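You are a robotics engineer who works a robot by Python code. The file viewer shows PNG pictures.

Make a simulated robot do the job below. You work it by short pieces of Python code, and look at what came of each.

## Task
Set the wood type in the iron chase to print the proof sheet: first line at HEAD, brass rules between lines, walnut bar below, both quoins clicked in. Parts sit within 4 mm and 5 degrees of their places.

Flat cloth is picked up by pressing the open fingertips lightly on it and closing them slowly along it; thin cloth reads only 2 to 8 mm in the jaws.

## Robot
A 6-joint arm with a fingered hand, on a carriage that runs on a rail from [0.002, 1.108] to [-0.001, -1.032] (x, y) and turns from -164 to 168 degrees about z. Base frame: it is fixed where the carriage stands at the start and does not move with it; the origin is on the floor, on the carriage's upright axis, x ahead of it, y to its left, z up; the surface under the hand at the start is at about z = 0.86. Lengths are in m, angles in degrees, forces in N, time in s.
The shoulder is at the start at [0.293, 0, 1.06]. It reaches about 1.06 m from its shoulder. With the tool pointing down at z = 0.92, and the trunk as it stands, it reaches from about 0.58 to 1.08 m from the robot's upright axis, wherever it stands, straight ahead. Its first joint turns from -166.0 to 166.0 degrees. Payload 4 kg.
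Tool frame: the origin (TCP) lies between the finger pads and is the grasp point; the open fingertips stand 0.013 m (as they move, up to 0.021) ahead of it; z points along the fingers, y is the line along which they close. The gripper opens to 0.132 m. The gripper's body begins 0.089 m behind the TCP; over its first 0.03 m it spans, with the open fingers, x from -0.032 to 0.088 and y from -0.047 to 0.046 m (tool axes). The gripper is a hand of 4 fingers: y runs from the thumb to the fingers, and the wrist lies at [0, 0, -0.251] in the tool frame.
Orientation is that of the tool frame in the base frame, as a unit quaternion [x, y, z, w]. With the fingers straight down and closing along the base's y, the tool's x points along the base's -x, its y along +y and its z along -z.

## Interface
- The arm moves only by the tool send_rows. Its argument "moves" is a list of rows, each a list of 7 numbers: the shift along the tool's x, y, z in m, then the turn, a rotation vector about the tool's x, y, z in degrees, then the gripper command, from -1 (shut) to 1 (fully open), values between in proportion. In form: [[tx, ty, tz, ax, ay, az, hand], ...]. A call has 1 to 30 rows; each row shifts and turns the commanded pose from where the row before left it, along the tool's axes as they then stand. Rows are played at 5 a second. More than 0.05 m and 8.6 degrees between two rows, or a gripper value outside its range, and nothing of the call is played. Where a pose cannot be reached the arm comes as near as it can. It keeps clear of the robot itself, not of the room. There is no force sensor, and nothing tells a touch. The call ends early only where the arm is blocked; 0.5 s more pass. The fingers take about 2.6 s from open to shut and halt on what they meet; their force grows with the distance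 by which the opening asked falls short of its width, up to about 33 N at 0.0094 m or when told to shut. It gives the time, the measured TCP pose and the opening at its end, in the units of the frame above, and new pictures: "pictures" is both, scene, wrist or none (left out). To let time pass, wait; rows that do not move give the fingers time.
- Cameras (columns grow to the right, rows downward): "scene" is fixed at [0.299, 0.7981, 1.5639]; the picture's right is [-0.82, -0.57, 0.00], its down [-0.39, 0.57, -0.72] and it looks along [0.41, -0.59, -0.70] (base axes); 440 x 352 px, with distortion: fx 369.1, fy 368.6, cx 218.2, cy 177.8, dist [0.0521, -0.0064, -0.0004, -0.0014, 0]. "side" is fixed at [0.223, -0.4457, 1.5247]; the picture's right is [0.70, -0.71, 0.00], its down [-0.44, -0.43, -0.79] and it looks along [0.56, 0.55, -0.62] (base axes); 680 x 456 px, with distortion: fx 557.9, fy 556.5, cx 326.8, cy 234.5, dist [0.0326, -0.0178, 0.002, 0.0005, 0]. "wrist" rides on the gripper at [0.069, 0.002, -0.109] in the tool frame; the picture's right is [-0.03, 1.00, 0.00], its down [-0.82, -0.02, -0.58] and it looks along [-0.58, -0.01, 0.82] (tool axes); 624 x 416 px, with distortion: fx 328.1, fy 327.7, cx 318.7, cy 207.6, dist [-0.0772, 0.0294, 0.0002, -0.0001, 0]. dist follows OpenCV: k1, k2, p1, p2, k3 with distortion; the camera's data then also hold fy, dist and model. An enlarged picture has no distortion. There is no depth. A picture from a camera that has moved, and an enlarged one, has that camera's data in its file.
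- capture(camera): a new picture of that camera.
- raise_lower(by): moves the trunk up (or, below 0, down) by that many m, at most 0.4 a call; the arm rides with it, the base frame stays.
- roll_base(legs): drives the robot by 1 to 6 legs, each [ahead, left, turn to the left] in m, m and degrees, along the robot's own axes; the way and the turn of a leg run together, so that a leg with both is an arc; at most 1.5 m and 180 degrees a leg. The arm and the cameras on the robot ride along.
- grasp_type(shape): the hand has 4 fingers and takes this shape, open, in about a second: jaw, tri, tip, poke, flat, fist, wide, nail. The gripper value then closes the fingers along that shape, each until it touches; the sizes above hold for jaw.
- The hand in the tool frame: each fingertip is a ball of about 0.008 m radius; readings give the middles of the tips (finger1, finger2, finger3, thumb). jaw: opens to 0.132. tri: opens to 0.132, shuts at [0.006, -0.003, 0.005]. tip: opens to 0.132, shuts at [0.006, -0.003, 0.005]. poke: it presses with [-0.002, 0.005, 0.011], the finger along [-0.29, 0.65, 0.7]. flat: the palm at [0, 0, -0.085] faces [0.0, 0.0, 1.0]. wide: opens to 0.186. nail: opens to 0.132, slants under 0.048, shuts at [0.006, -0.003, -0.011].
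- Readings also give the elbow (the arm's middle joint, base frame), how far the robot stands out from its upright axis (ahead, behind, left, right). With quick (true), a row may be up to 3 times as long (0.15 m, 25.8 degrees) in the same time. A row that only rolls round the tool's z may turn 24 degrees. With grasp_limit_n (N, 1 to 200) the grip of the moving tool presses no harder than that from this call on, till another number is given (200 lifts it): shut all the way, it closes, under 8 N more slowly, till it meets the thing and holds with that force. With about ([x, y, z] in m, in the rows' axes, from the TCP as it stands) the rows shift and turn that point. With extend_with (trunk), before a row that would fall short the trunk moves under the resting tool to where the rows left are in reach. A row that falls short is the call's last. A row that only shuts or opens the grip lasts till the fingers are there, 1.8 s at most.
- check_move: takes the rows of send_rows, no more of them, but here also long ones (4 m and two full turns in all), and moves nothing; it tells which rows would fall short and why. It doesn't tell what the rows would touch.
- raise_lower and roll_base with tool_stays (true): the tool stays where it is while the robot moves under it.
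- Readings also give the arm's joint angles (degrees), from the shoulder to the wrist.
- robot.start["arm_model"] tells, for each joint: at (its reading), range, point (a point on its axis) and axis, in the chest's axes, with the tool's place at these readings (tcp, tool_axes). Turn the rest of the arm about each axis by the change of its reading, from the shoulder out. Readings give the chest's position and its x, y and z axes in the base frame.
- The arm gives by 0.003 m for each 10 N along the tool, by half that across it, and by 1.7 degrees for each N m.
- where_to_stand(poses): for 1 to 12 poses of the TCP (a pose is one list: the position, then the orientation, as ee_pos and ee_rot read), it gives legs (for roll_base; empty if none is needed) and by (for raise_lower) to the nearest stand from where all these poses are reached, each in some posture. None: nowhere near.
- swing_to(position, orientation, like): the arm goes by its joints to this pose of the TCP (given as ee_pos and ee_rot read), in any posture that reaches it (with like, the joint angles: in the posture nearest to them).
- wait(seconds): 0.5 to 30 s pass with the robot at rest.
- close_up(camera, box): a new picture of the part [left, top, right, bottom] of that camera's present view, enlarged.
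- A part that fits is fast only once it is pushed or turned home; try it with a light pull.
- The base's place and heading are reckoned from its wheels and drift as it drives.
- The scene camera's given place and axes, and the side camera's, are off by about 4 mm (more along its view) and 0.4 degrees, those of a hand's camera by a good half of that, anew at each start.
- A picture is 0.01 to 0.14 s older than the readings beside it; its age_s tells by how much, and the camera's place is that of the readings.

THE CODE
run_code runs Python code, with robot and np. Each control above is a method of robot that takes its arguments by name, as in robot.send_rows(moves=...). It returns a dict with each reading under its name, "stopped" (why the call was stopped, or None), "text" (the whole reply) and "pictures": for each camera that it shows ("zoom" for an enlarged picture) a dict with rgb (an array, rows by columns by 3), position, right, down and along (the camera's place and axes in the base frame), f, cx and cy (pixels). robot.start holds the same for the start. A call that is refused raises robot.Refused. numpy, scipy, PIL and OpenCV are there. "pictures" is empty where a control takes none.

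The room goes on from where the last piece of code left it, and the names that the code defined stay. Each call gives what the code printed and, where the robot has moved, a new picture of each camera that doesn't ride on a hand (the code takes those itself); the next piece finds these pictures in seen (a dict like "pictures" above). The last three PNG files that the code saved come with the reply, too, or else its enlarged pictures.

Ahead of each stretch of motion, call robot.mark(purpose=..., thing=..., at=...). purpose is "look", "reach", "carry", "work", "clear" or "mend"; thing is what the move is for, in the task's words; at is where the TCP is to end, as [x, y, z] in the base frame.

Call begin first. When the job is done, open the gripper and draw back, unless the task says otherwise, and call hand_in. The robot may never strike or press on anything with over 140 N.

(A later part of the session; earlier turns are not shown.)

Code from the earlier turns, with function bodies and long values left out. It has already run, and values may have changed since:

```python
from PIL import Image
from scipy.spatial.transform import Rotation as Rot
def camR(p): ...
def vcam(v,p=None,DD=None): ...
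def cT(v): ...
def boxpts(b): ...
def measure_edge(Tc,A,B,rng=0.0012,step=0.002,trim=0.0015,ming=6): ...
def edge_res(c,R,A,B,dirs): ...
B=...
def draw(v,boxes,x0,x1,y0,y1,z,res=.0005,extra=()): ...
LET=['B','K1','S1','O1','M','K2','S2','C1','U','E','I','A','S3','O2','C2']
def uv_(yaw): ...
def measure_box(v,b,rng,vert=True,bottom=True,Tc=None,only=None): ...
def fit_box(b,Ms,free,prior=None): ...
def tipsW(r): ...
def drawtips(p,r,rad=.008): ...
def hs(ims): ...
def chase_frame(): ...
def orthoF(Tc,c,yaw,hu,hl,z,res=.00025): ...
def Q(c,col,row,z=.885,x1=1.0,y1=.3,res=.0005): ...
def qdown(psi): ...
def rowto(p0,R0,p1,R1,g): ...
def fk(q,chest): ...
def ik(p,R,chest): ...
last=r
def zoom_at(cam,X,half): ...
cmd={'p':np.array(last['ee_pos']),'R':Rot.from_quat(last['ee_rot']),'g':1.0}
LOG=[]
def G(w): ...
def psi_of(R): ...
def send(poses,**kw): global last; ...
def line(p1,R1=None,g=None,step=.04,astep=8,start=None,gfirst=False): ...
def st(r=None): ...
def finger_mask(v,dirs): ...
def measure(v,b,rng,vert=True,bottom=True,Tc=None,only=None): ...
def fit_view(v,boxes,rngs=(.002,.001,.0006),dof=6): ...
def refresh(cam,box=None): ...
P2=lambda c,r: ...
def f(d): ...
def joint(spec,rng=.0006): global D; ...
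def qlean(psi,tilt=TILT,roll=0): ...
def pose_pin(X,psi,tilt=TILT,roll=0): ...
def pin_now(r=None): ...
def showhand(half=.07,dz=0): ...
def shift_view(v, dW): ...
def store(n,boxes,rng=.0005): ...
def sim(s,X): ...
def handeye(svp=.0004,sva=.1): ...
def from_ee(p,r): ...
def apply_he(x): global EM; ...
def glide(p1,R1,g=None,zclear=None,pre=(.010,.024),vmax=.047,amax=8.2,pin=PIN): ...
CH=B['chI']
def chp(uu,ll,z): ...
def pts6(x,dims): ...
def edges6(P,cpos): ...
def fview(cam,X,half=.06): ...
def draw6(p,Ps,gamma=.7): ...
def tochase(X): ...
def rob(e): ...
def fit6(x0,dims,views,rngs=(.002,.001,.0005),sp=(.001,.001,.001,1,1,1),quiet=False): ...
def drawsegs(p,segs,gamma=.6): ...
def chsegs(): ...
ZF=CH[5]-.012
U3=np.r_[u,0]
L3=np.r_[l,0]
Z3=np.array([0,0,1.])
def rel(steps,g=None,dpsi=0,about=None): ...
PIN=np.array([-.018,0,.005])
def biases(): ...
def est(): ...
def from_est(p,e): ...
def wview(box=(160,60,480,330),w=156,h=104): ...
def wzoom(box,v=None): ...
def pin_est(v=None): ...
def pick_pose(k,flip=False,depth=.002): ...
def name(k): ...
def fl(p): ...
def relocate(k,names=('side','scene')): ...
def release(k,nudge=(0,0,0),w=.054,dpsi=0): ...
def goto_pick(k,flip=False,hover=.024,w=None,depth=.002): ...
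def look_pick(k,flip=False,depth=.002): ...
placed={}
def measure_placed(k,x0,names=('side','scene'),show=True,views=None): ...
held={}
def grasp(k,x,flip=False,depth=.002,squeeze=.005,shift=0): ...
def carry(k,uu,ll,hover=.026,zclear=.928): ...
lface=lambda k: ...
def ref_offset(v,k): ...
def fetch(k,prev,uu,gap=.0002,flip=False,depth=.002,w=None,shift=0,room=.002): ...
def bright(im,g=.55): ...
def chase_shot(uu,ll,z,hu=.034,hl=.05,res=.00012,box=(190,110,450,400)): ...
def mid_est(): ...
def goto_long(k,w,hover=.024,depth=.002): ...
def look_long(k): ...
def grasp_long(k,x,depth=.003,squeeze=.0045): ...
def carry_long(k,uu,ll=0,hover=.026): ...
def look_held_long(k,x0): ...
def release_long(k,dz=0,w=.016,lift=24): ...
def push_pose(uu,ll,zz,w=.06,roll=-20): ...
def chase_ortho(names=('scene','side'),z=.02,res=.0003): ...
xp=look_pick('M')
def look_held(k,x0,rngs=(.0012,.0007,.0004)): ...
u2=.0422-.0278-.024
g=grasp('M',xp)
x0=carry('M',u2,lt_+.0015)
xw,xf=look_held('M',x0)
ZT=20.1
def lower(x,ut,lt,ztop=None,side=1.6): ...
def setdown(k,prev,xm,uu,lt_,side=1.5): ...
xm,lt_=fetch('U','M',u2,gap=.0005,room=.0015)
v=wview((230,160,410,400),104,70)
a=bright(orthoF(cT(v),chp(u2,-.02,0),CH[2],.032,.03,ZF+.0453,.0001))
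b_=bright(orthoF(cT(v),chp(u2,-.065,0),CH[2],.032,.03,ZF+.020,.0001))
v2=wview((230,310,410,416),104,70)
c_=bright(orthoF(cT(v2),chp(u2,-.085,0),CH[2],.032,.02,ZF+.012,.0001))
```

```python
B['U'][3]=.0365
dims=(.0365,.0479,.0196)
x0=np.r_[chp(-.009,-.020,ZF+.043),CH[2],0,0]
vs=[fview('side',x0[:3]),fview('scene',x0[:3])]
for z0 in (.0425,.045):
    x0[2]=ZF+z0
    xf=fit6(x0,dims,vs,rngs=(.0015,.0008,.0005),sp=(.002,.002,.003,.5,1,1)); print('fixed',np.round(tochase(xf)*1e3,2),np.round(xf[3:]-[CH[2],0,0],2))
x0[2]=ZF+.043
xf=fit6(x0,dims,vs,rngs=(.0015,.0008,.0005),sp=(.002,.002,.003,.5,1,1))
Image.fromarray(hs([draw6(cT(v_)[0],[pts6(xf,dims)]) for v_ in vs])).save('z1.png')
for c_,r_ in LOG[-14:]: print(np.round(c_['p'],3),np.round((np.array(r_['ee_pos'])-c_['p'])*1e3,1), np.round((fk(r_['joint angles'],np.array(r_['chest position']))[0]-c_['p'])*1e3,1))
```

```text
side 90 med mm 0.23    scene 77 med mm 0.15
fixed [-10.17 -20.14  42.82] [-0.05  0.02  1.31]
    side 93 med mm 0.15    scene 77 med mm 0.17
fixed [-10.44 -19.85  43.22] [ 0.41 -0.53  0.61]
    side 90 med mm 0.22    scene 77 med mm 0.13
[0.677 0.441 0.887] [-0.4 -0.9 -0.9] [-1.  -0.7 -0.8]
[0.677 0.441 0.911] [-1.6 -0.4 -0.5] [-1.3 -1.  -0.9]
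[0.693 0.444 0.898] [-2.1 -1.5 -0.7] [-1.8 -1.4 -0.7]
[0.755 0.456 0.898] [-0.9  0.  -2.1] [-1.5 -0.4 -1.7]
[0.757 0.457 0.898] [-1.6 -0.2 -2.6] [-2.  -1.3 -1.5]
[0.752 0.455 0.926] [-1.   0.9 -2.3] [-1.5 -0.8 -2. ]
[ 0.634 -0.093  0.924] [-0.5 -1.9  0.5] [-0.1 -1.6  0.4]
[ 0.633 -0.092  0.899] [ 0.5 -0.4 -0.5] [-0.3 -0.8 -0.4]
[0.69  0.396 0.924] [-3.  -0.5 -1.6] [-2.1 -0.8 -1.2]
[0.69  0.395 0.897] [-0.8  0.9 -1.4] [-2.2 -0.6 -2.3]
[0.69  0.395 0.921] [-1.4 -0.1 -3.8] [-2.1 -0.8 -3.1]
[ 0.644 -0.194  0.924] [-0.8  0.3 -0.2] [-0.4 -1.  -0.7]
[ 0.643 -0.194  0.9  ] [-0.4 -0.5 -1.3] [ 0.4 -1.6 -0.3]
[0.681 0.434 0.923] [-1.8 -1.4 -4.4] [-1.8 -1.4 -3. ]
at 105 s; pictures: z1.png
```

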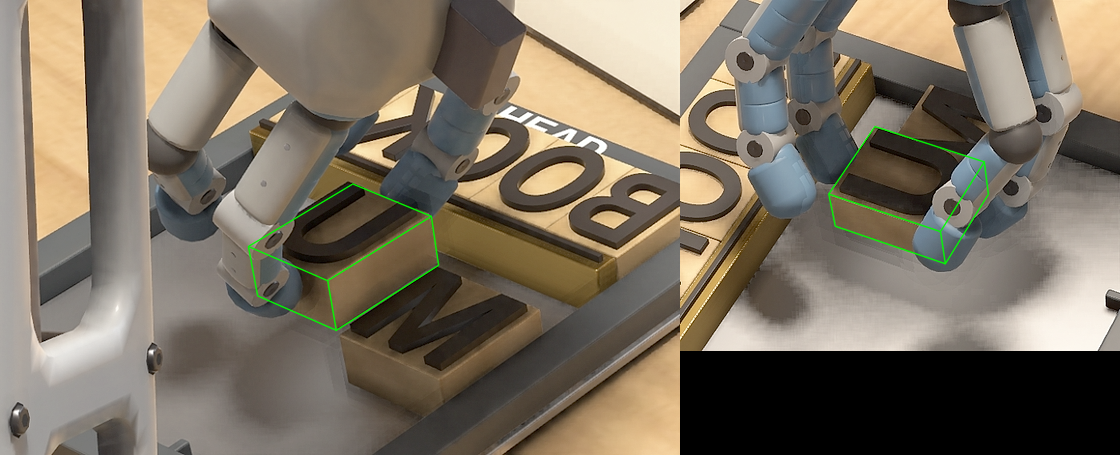

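```python
def raw_pos(r): return .45*np.array(r['ee_pos'])+.55*(fk(r['joint angles'],np.array(r['chest position']))[0]+np.array([0,.0004,0]))
def est():
    bp,br=biases(); p=(cmd['p']+bp)*.25+.75*raw_pos(last)
    R=Rot.concatenate([Rot.from_rotvec(br)*cmd['R'],Rot.from_quat(last['ee_rot'])]).mean([.6,.4])
    return {'ee_pos':p,'ee_rot':R.as_quat(),'fingertips':last['fingertips']}
held['off']=Rot.from_quat(est()['ee_rot']).inv().apply(chp(-.0097,-.0200,ZF+.043)-pin_est()); print(held['off'])
send(rel([(.3,2.2,-1.5),(.3,2.4,-8),(.3,2.4,-14),(.3,2.2,-19),(.3,1.4,-22),(.3,.5,-22.9)])); st()
Image.fromarray(chase_shot(u2,-.045,.02,.034,.06,.00012,box=(190,130,450,416))).save('z2.png')
xw,xf=look_held('U',np.r_[0,0,0,CH[2],0,0])
```

```text
[ 0.0013  0.0006 -0.0009]
t 106.7 pos [0.6801 0.4344 0.8981] err mm [-1.54 -0.36 -1.81] psi 11.4 rot err [ 0.14 -0.41 -0.05] w 0.0426
   tips [[0.0181, 0.029, 0.0045], [-0.0179, 0.0302, 0.0047], [-0.0183, -0.0309, 0.0048], [0.0186, -0.0293, 0.0052]] chest [0.319, -0.0004, 0.9307]
wrist 70 [ -9.15 -19.26  21.  ] [ 0.21  0.56 -0.  ] expected [ -8.95 -19.05  21.2 ]
    side 75 med mm 0.06    scene 79 med mm 0.18
fixed [ -9.42 -18.78  21.34] [ 0.34  0.03 -0.05]
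at 107 s; pictures: scene, side, z2.png, z1.png
```

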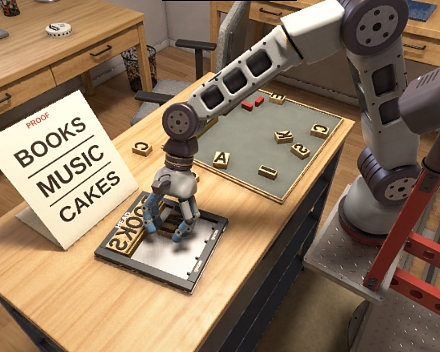

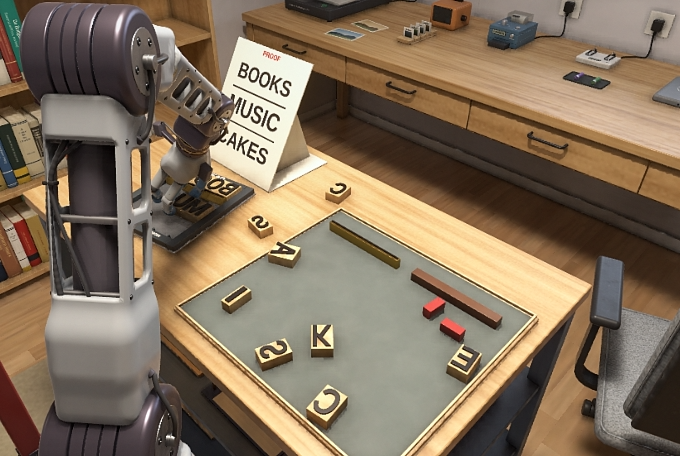

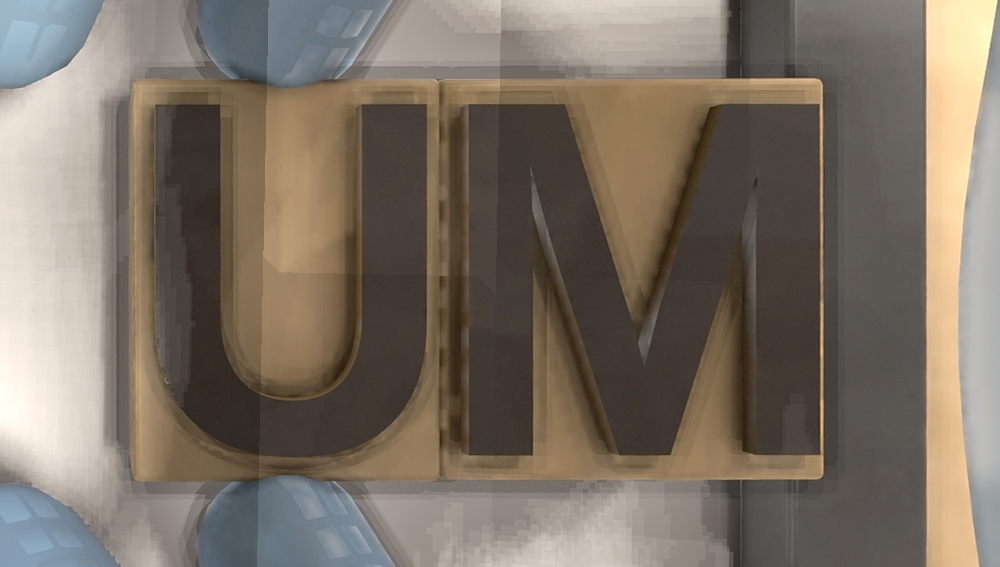

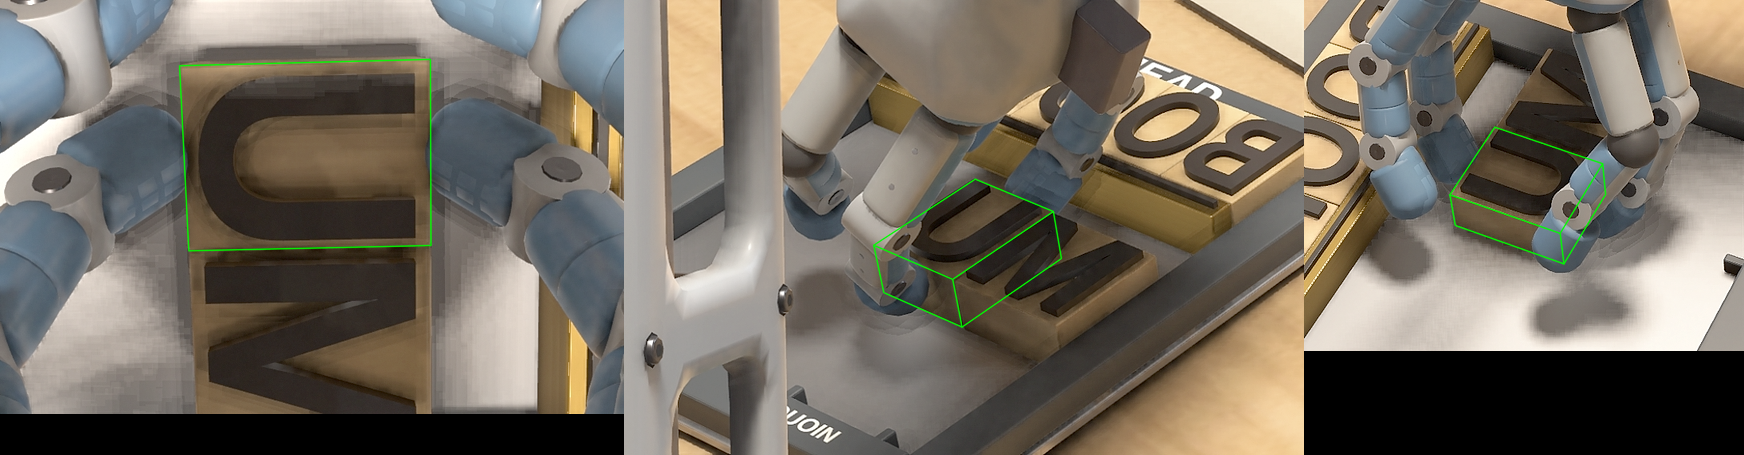

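```python
placed['U']=np.r_[chp(-.0093,-.0197,ZF+.0201),CH[2],0,0]
release('U',(0,-.5,-.8))
def carry(k,uu,ll,hover=.029,zclear=.93):
    b=B[k]; psi=CH[2]+(180 if held['flip'] and k[0] not in 'OI' else 0)
    bp,br=biases(); R=qlean(psi)
    top=chp(uu,ll,ZF+.0198+hover); p=top-R.apply(held['off']+PIN)-bp; R=Rot.from_rotvec(-br)*R
    robot.mark(purpose='carry',thing=name(k),at=fl(p-[0,0,hover]))
    send(glide(p,R,zclear=zclear)); st()
    return np.r_[top,CH[2],0,0]
def fetch(k,prev,uu,gap=.0001,flip=False,depth=.002,w=None,shift=0,room=.0018):
    goto_pick(k,flip,w=w,depth=depth); xp=look_pick(k,flip)
    assert np.linalg.norm(xp[:2]-B[k][:2])<.002 and abs(xp[3]-B[k][2])<1.5,'moved'
    Image.open('z1.png').save('z3.png')
    if prev:
        old_=placed[prev].copy(); x=measure_placed(prev,old_,('scene',),show=False)
        assert np.linalg.norm(x[:2]-old_[:2])<.002,'neighbour moved'
        placed[prev]=old_+np.r_[U3*((x-old_)[:3]@U3)+L3*((x-old_)[:3]@L3)*.3,0,0,0]
    g=grasp(k,xp,flip,depth,shift=shift); assert .041<g<.049,'grip'
    lt_=(lface(prev) if prev else -.0840)+gap+B[k][3]/2
    x0=carry(k,uu,lt_+room)
    xw,xf=look_held(k,x0); xm=xw.copy()
    if prev:
        o=ref_offset(wview((190,200,450,400)),prev); xm[:3]-=(U3*o[0]*.5+L3*o[1]*.7+Z3*o[2]*.4)*1e-3
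    xm[2]=xm[2]*.7+xf[2]*.3
    print('target',round(uu*1e3,2),round(lt_*1e3,2))
    assert np.abs(xw[4:]).max()<3 and abs(tochase(xm)[1]-lt_-room)<.003,'in hand'
    return xm,lt_
xm,lt_=fetch('S2','U',u2)
```

```text
t 113.3 pos [ 0.5528 -0.0162  0.9223] err mm [-0.54 -0.7  -1.96] psi 160.48 rot err [-0.05  0.05 -0.1 ] w 0.0536
   tips [[0.0181, 0.0345, 0.005], [-0.018, 0.0349, 0.0046], [-0.0183, -0.0337, 0.0043], [0.0177, -0.0354, 0.0054]] chest [0.319, -0.0004, 0.9307]
    wrist 92 med mm 0.03
seen minus model mm [-0.45 -1.04 -0.13] yaw 0.04
    scene 186 med mm 0.11
U placed u,l,z [ -8.43 -20.28  19.5 ] yaw -0.09 left face -2.03
move mm [ -0.75  -0.91 -24.03] dpsi 0.05
t 115.5 pos [ 0.552  -0.0174  0.8991] err mm [-0.6  -0.99 -1.13] psi 160.39 rot err [-0.19 -0.03 -0.01] w 0.0439
   tips [[0.0181, 0.029, 0.0053], [-0.0181, 0.0313, 0.0056], [-0.0175, -0.0309, 0.0062], [0.018, -0.0284, 0.0061]] chest [0.319, -0.0004, 0.9307]
pair gap mm 46.2
t 120.4 pos [0.6739 0.4668 0.9249] err mm [-1.2  -0.37 -2.29] psi 11.5 rot err [ 0.22  0.01 -0.16] w 0.0437
   tips [[0.0181, 0.029, 0.0053], [-0.0182, 0.0301, 0.0045], [-0.0184, -0.0298, 0.0047], [0.018, -0.0284, 0.0061]] chest [0.319, -0.0004, 0.9307]
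wrist 84 [-9.35 15.36 48.61] [ 0.22 -0.07 -0.  ] expected [-9.84 15.08 48.66]
    side 93 med mm 0.17    scene 70 med mm 0.13
fixed [-9.72 14.74 48.55] [ 0.15 -0.45  0.48]
    wrist 89 med mm 0.06
ref U seen off by [0.04 0.78 0.45] 0.03
target -9.6 13.18
at 120 s; pictures: scene, side, z3.png, z1.png
```

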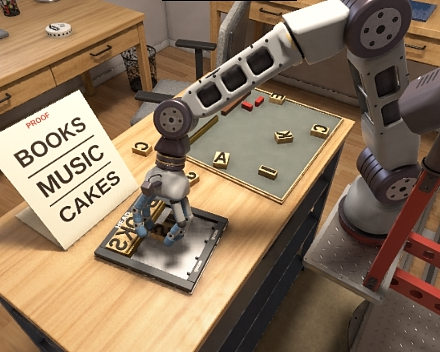

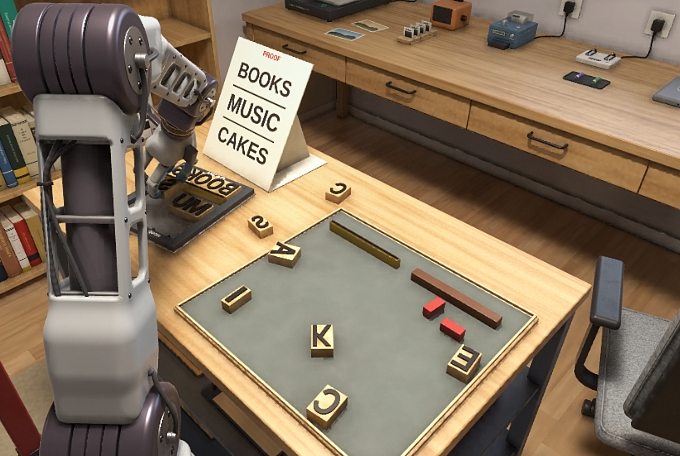

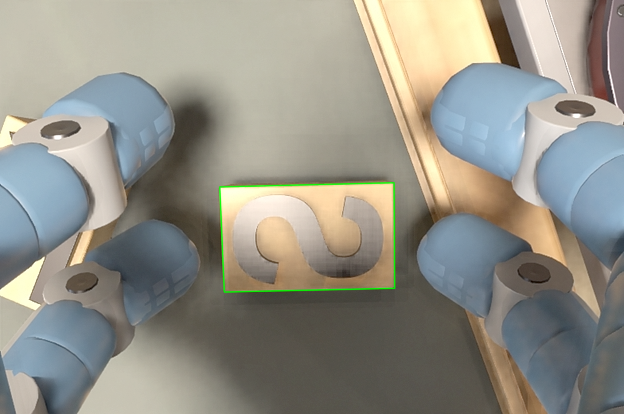

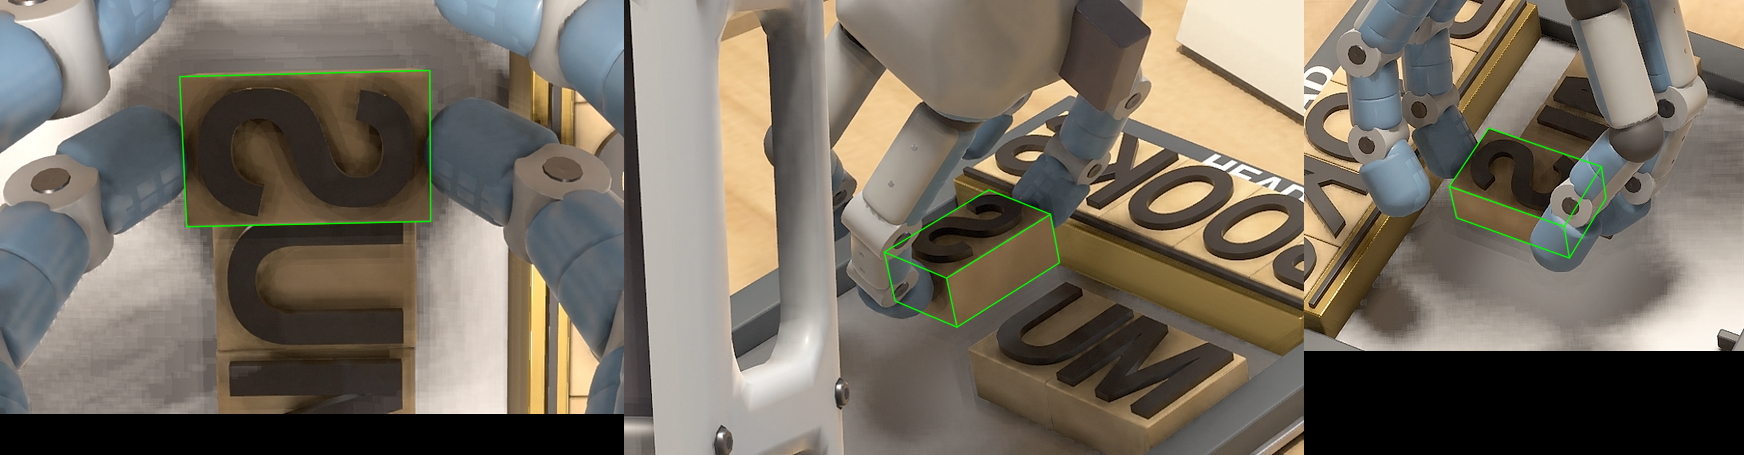

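```python
setdown('S2','U',xm,u2,lt_)
Image.fromarray(chase_shot(u2,-.005,.02,.034,.06,.00012,box=(190,130,450,416))).save('z2.png')
```

```text
lower -0.23 -1.64 -28.37 -0.22
t 121.6 pos [0.6718 0.4642 0.8969] err mm [-3.45 -1.33 -1.93] psi 10.84 rot err [-0.2  -0.11  0.1 ] w 0.0437
   tips [[0.0181, 0.029, 0.0053], [-0.0182, 0.0301, 0.0045], [-0.0184, -0.0298, 0.0047], [0.018, -0.0284, 0.0061]] chest [0.319, -0.0004, 0.9307]
wrist 70 [-10.3   13.51  20.39] [-0.19  0.06 -0.03] expected [-10.67  13.17  20.46]
    side 70 med mm 0.2    scene 75 med mm 0.19
fixed [-9.93 13.92 20.46] [ 0.01 -0.56  0.07]
    wrist 118 med mm 0.07
ref U seen off by [-0.68  0.5   0.35] -0.03
S2 at [-10.3   13.16  20.1 ] gap 0.08
at 122 s; pictures: scene, side, z1.png, z2.png
```

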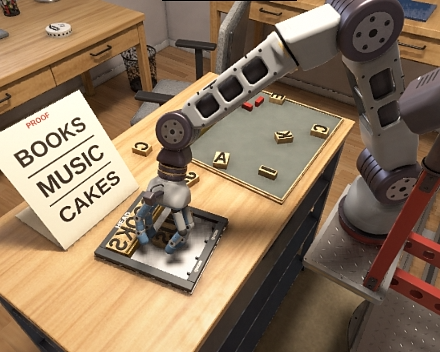

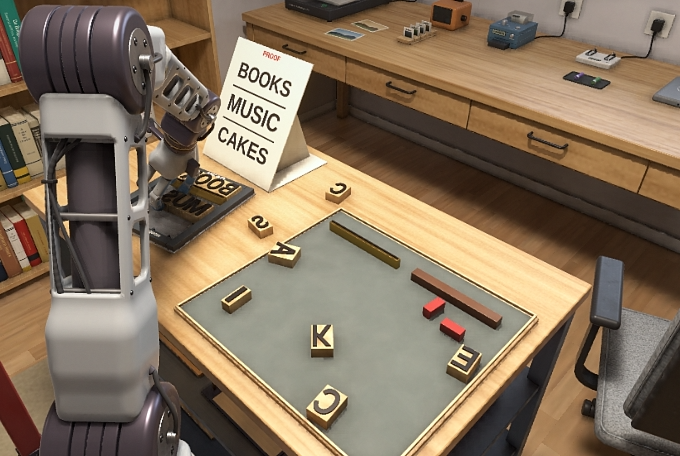

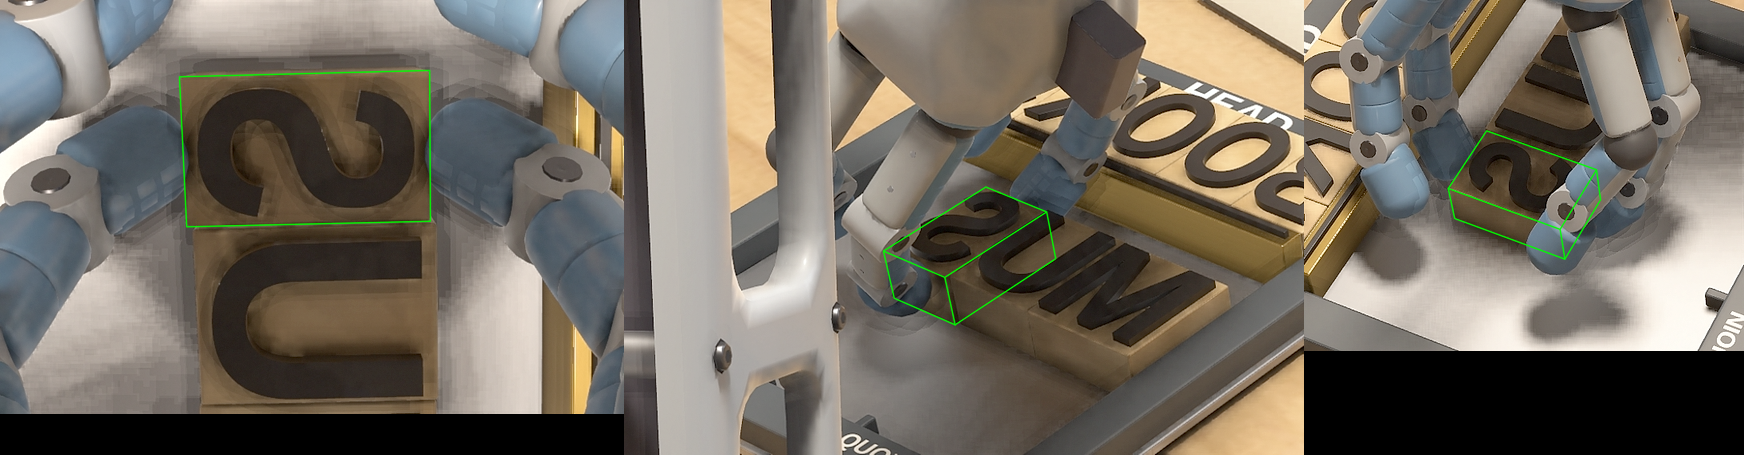

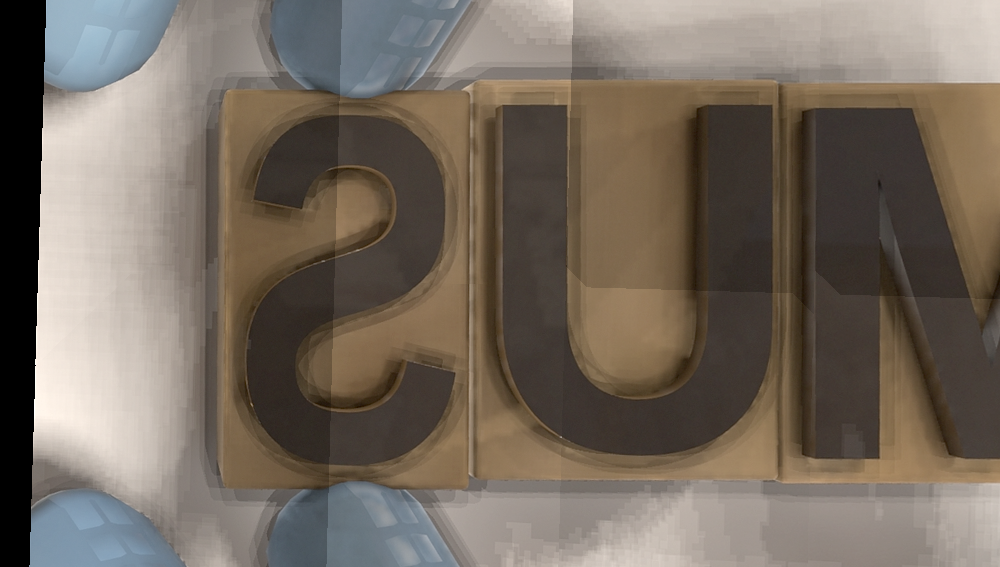

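```python
release('S2')
xm,lt_=fetch('I','S2',u2,gap=0)
```

```text
t 125.4 pos [0.5887 0.136  0.9225] err mm [-1.57 -2.22 -2.  ] psi 3.89 rot err [ 0.01  0.06 -0.32] w 0.0539
   tips [[0.0172, 0.0349, 0.0051], [-0.0184, 0.0352, 0.005], [-0.018, -0.0345, 0.0051], [0.0182, -0.0352, 0.0048]] chest [0.3189, -0.0004, 0.9307]
    wrist 80 med mm 0.05
seen minus model mm [ 0.33 -0.38  0.4 ] yaw -0.15
    scene 166 med mm 0.08
S2 placed u,l,z [-9.52 12.9  19.44] yaw -0.01 left face 27.6
move mm [  0.48   0.42 -23.86] dpsi -0.24
t 127.6 pos [0.5892 0.1374 0.8989] err mm [-1.61 -1.24 -1.74] psi 3.44 rot err [ 0.09 -0.01 -0.04] w 0.0441
   tips [[0.0183, 0.0293, 0.0049], [-0.0181, 0.0314, 0.0061], [-0.018, -0.0301, 0.0052], [0.0177, -0.0299, 0.0055]] chest [0.319, -0.0004, 0.9307]
pair gap mm 45.5
t 130.4 pos [0.6687 0.4921 0.926 ] err mm [-2.32  0.1  -0.6 ] psi 11.59 rot err [ 0.36 -0.19 -0.18] w 0.0438
   tips [[0.0183, 0.0293, 0.0049], [-0.0177, 0.0303, 0.005], [-0.0172, -0.0303, 0.0051], [0.0177, -0.0299, 0.0055]] chest [0.319, -0.0004, 0.9307]
wrist 62 [-8.76 39.8  49.75] [ 0.37 -0.06  0.05] expected [-9.77 40.27 49.71]
    side 97 med mm 0.26    scene 66 med mm 0.15
fixed [-8.23 39.58 49.52] [ 0.69 -0.14 -0.05]
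    wrist 73 med mm 0.07
ref S2 seen off by [-0.35  0.33  1.01] 0.2
target -9.6 37.73
at 131 s; pictures: scene, side, z3.png, z1.png
```

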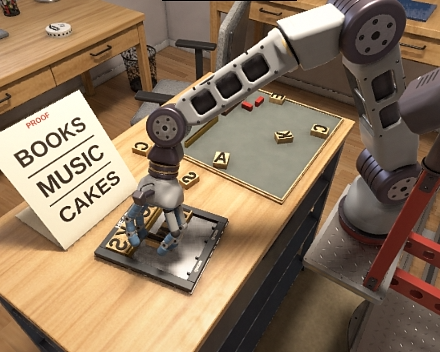

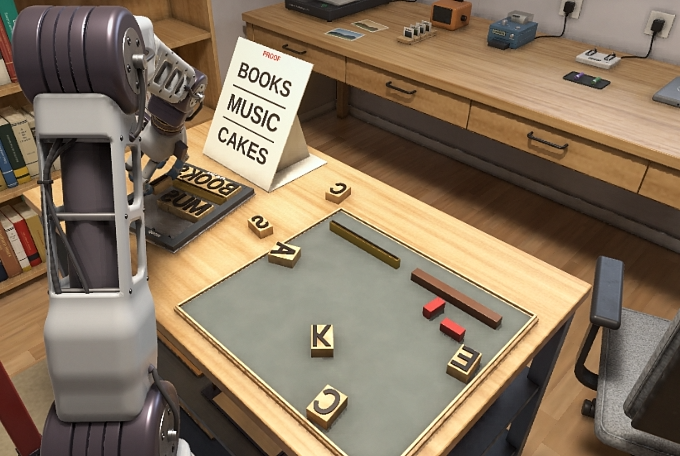

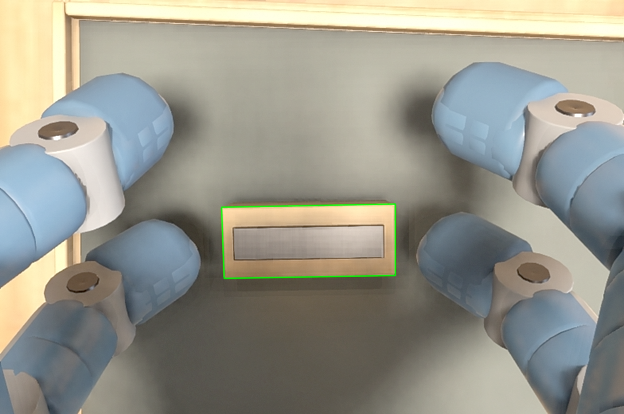

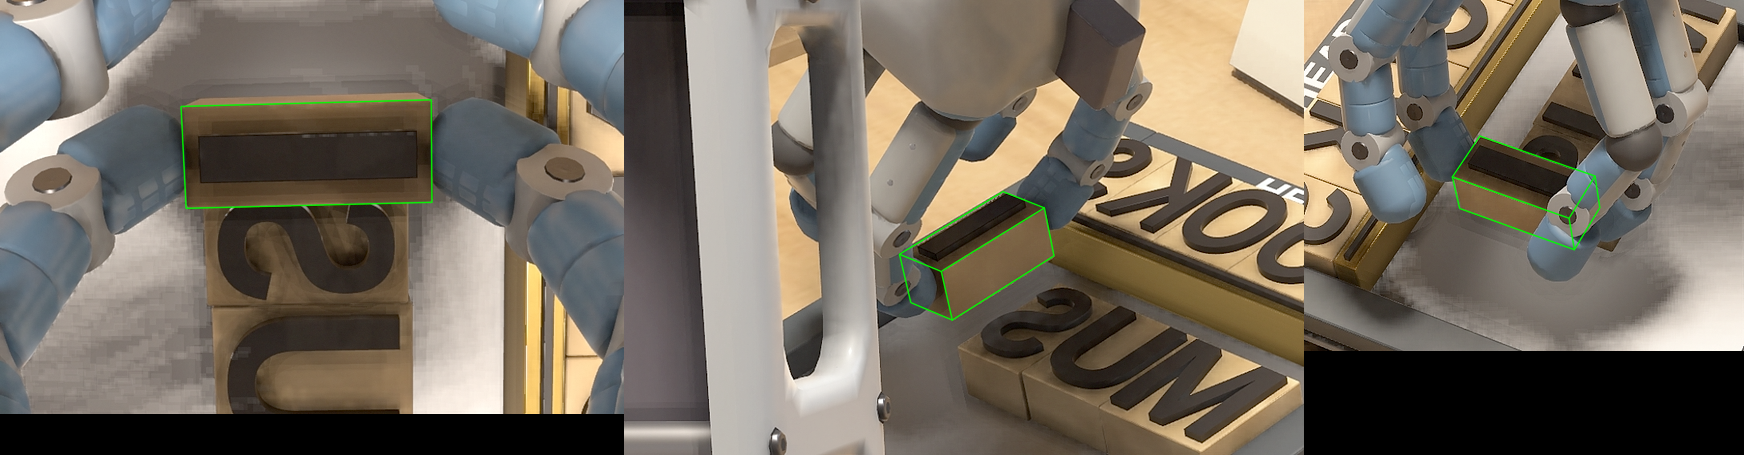

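```python
setdown('I','S2',xm,u2,lt_-.0002)
Image.fromarray(chase_shot(u2,.04,.02,.034,.06,.00012,box=(190,60,450,416))).save('z2.png')
```

```text
lower -1.02 -2.05 -29.3 -0.37
t 132.0 pos [0.6682 0.4903 0.8971] err mm [-2.31  0.49 -0.2 ] psi 10.98 rot err [-0.16  0.01 -0.18] w 0.0437
   tips [[0.0183, 0.0293, 0.0049], [-0.0186, 0.0295, 0.0058], [-0.0176, -0.0309, 0.006], [0.0177, -0.0299, 0.0055]] chest [0.319, -0.0004, 0.9307]
wrist 46 [-11.61  37.94  20.77] [ 0.39 -0.14  0.  ] expected [-10.61  38.28  20.72]
    side 77 med mm 0.22    scene 64 med mm 0.3
fixed [-10.15  37.89  20.46] [-0.11  0.46 -0.02]
    wrist 125 med mm 0.12
ref S2 seen off by [-0.24  0.01  0.5 ] 0.32
I at [-11.61  37.94  20.1 ] gap 0.21
at 132 s; pictures: scene, side, z1.png, z2.png
```

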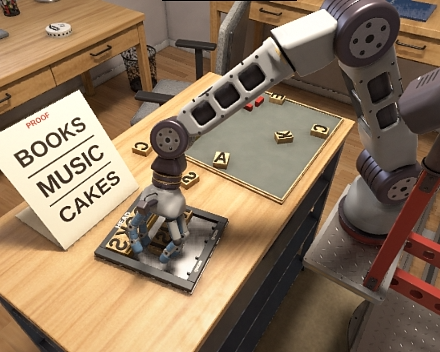

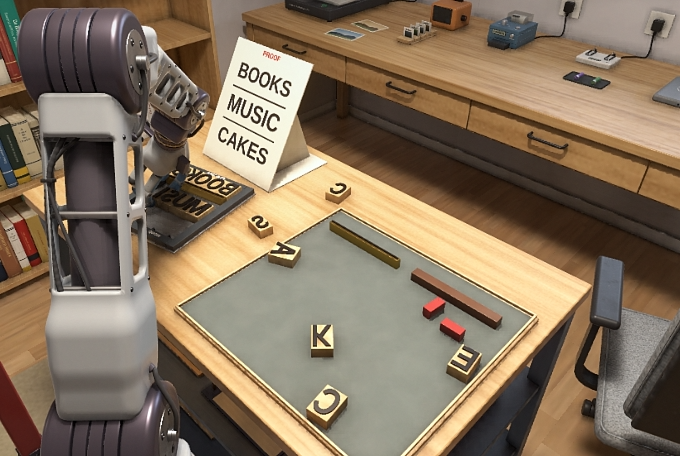

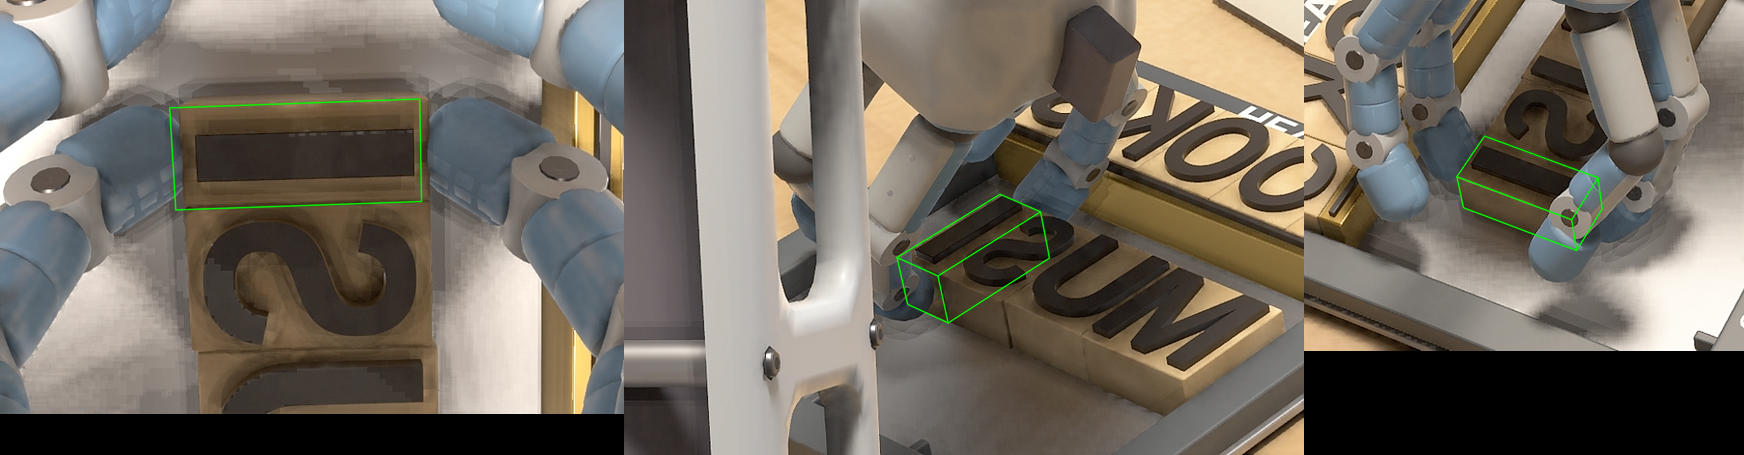

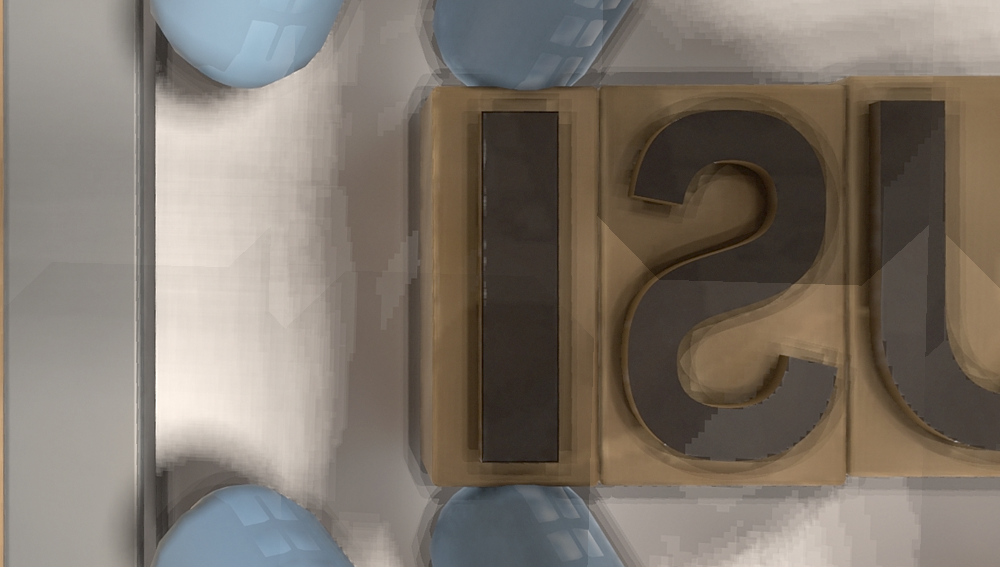

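```python
placed['I'][:3]=chp(-.0098,.0379,ZF+.0201); placed['I'][3]=CH[2]
release('I')
xm,lt_=fetch('C1','I',u2,gap=.0011,room=0,depth=.001)
def gap_shot(uu,lheld,zheld,lprev):
    v=wview((230,110,410,400),104,70); Tc=cT(v)
    a=bright(orthoF(Tc,chp(uu,lheld,0),CH[2],.03,.025,ZF+zheld,.0001))
    b_=bright(orthoF(Tc,chp(uu,.085,0),CH[2],.03,.02,ZF+.012,.0001))
    c_=bright(orthoF(Tc,chp(uu,lprev,0),CH[2],.03,.03,ZF+.020,.0001))
    Image.fromarray(hs([a,b_,c_])).save('z2.png'); print('cam',tochase(vcam(v)['position'])*1e3,'panel left edges',(lheld+.025)*1e3,105,(lprev+.03)*1e3,'zheld',zheld)
gap_shot(u2,.066,tochase(xm)[2],.03)
```

```text
t 137.2 pos [ 0.546  -0.1129  0.9223] err mm [-1.52 -1.05 -3.01] psi 8.05 rot err [ 0.12  0.13 -0.13] w 0.0536
   tips [[0.0173, 0.0348, 0.0046], [-0.0184, 0.0346, 0.0056], [-0.0172, -0.0345, 0.0049], [0.0187, -0.0345, 0.0047]] chest [0.3189, -0.0004, 0.9307]
    wrist 98 med mm 0.02
seen minus model mm [-0.07 -0.28  0.33] yaw -0.1
    scene 151 med mm 0.12
I placed u,l,z [-9.59 37.62 19.46] yaw -0.05 left face 47.57
move mm [ -0.64  -0.18 -22.91] dpsi -0.13
t 139.4 pos [ 0.5454 -0.1136  0.9003] err mm [-1.51 -1.58 -2.11] psi 8.14 rot err [ 0.28  0.04 -0.3 ] w 0.043
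   tips [[0.0179, 0.0292, 0.0051], [-0.0181, 0.0314, 0.0046], [-0.0178, -0.0301, 0.0053], [0.0186, -0.0292, 0.0051]] chest [0.319, -0.0004, 0.9307]
pair gap mm 45.5
t 143.5 pos [0.6616 0.5166 0.9253] err mm [-4.   -0.05 -2.86] psi 11.63 rot err [ 0.25  0.07 -0.31] w 0.0423
   tips [[0.0179, 0.0292, 0.0051], [-0.0181, 0.0299, 0.0051], [-0.0177, -0.0298, 0.005], [0.0186, -0.0292, 0.0051]] chest [0.319, -0.0004, 0.9307]
wrist 84 [-10.81  66.62  48.28] [ 0.1  -0.28  0.  ] expected [-10.87  66.64  48.21]
    side 103 med mm 0.11    scene 76 med mm 0.09
fixed [-10.51  66.75  47.83] [ 0.2  -1.2   0.38]
    wrist 67 med mm 0.09
ref I seen off by [-0.39  0.16  0.49] -0.13
target -9.6 65.78
cam [ -8.3289  87.7797 190.4931] panel left edges 91.0 105 60.0 zheld 0.048005578270127636
at 144 s; pictures: scene, side, z3.png, z1.png, z2.png
```

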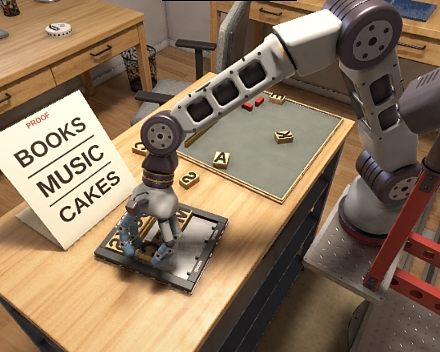

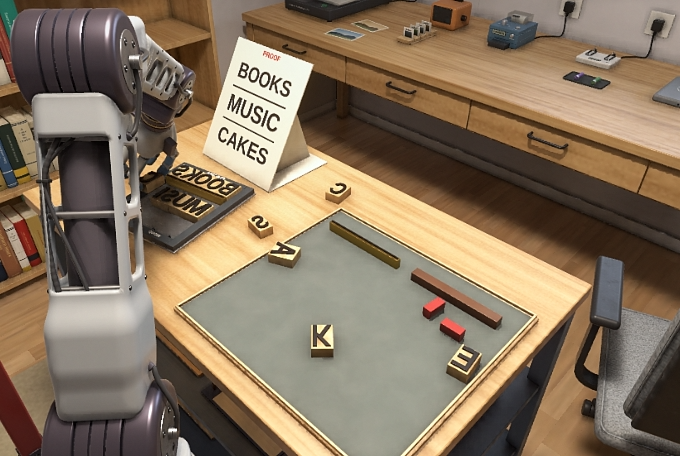

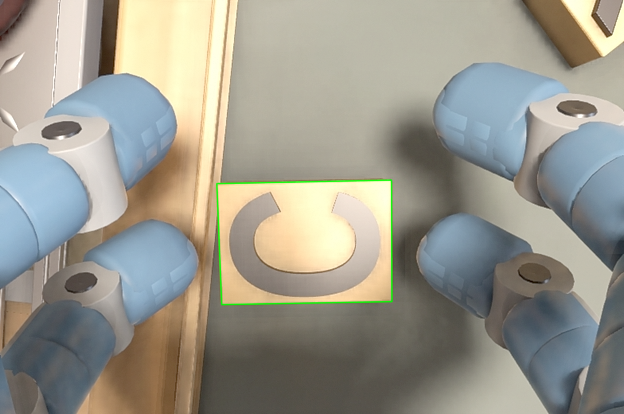

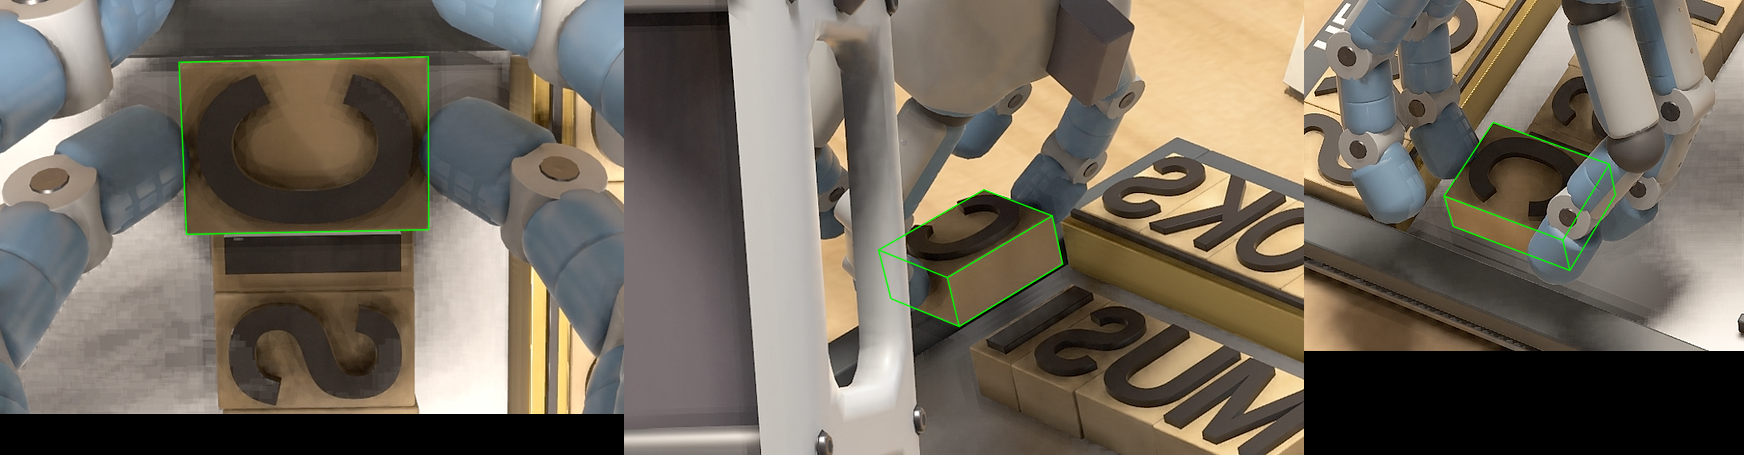

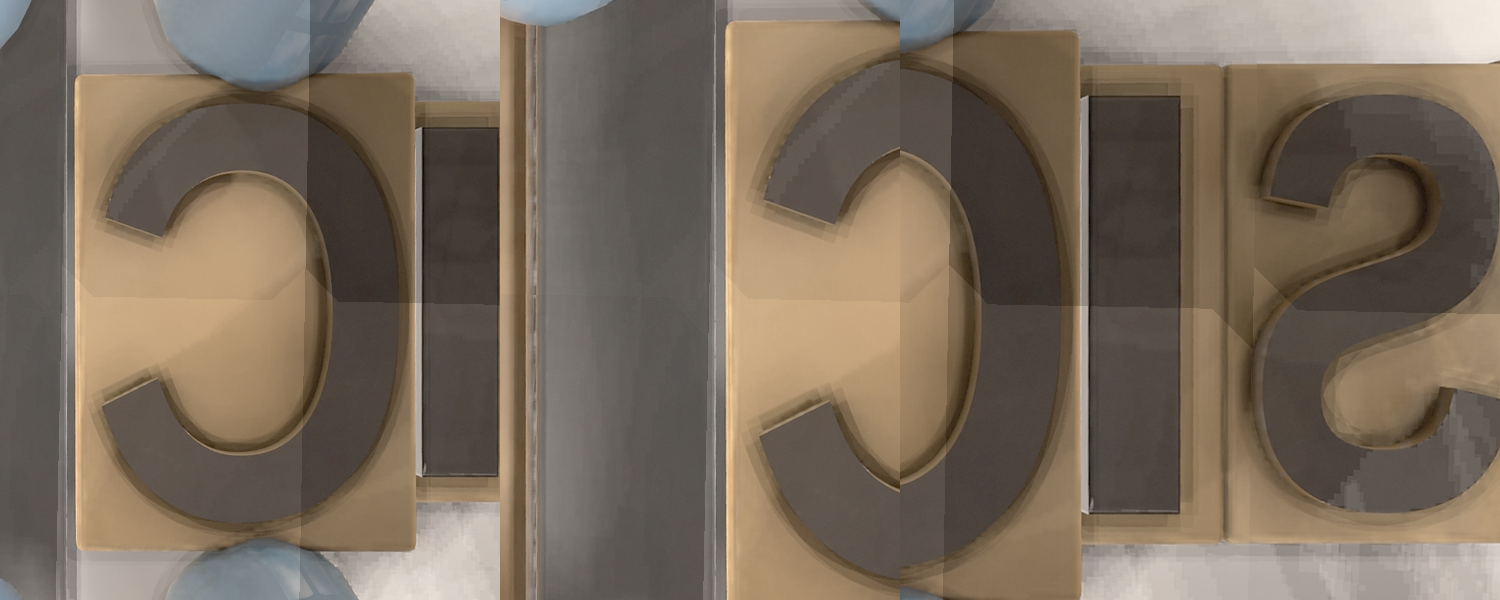

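```python
dz=ZT-47.8
send(rel([(.8,-1,-3),(.8,-1,-9),(.8,-1,-15),(.8,-1,-20),(.8,-1,-25),(.8,-1,dz)],dpsi=-.1)); st()
Image.fromarray(chase_shot(u2,.055,.02)).save('z2.png')
xw,xf=look_held('C1',np.r_[0,0,0,CH[2],0,0])
```

```text
t 145.1 pos [0.6636 0.516  0.9011] err mm [-3.    0.17  0.64] psi 11.61 rot err [ 0.21  0.14 -0.42] w 0.0422
   tips [[0.0179, 0.0292, 0.0051], [-0.0181, 0.0299, 0.0051], [-0.0178, -0.0291, 0.005], [0.0186, -0.0292, 0.0051]] chest [0.3189, -0.0004, 0.9307]
wrist 35 [-8.98 64.97 22.83] [0.01 0.   0.  ] expected [-9.76 65.35 22.83]
    side 75 med mm 0.17    scene 63 med mm 0.21
fixed [-8.51 65.7  22.11] [-0.3  -0.32  0.24]
at 145 s; pictures: scene, side, z2.png, z1.png
```

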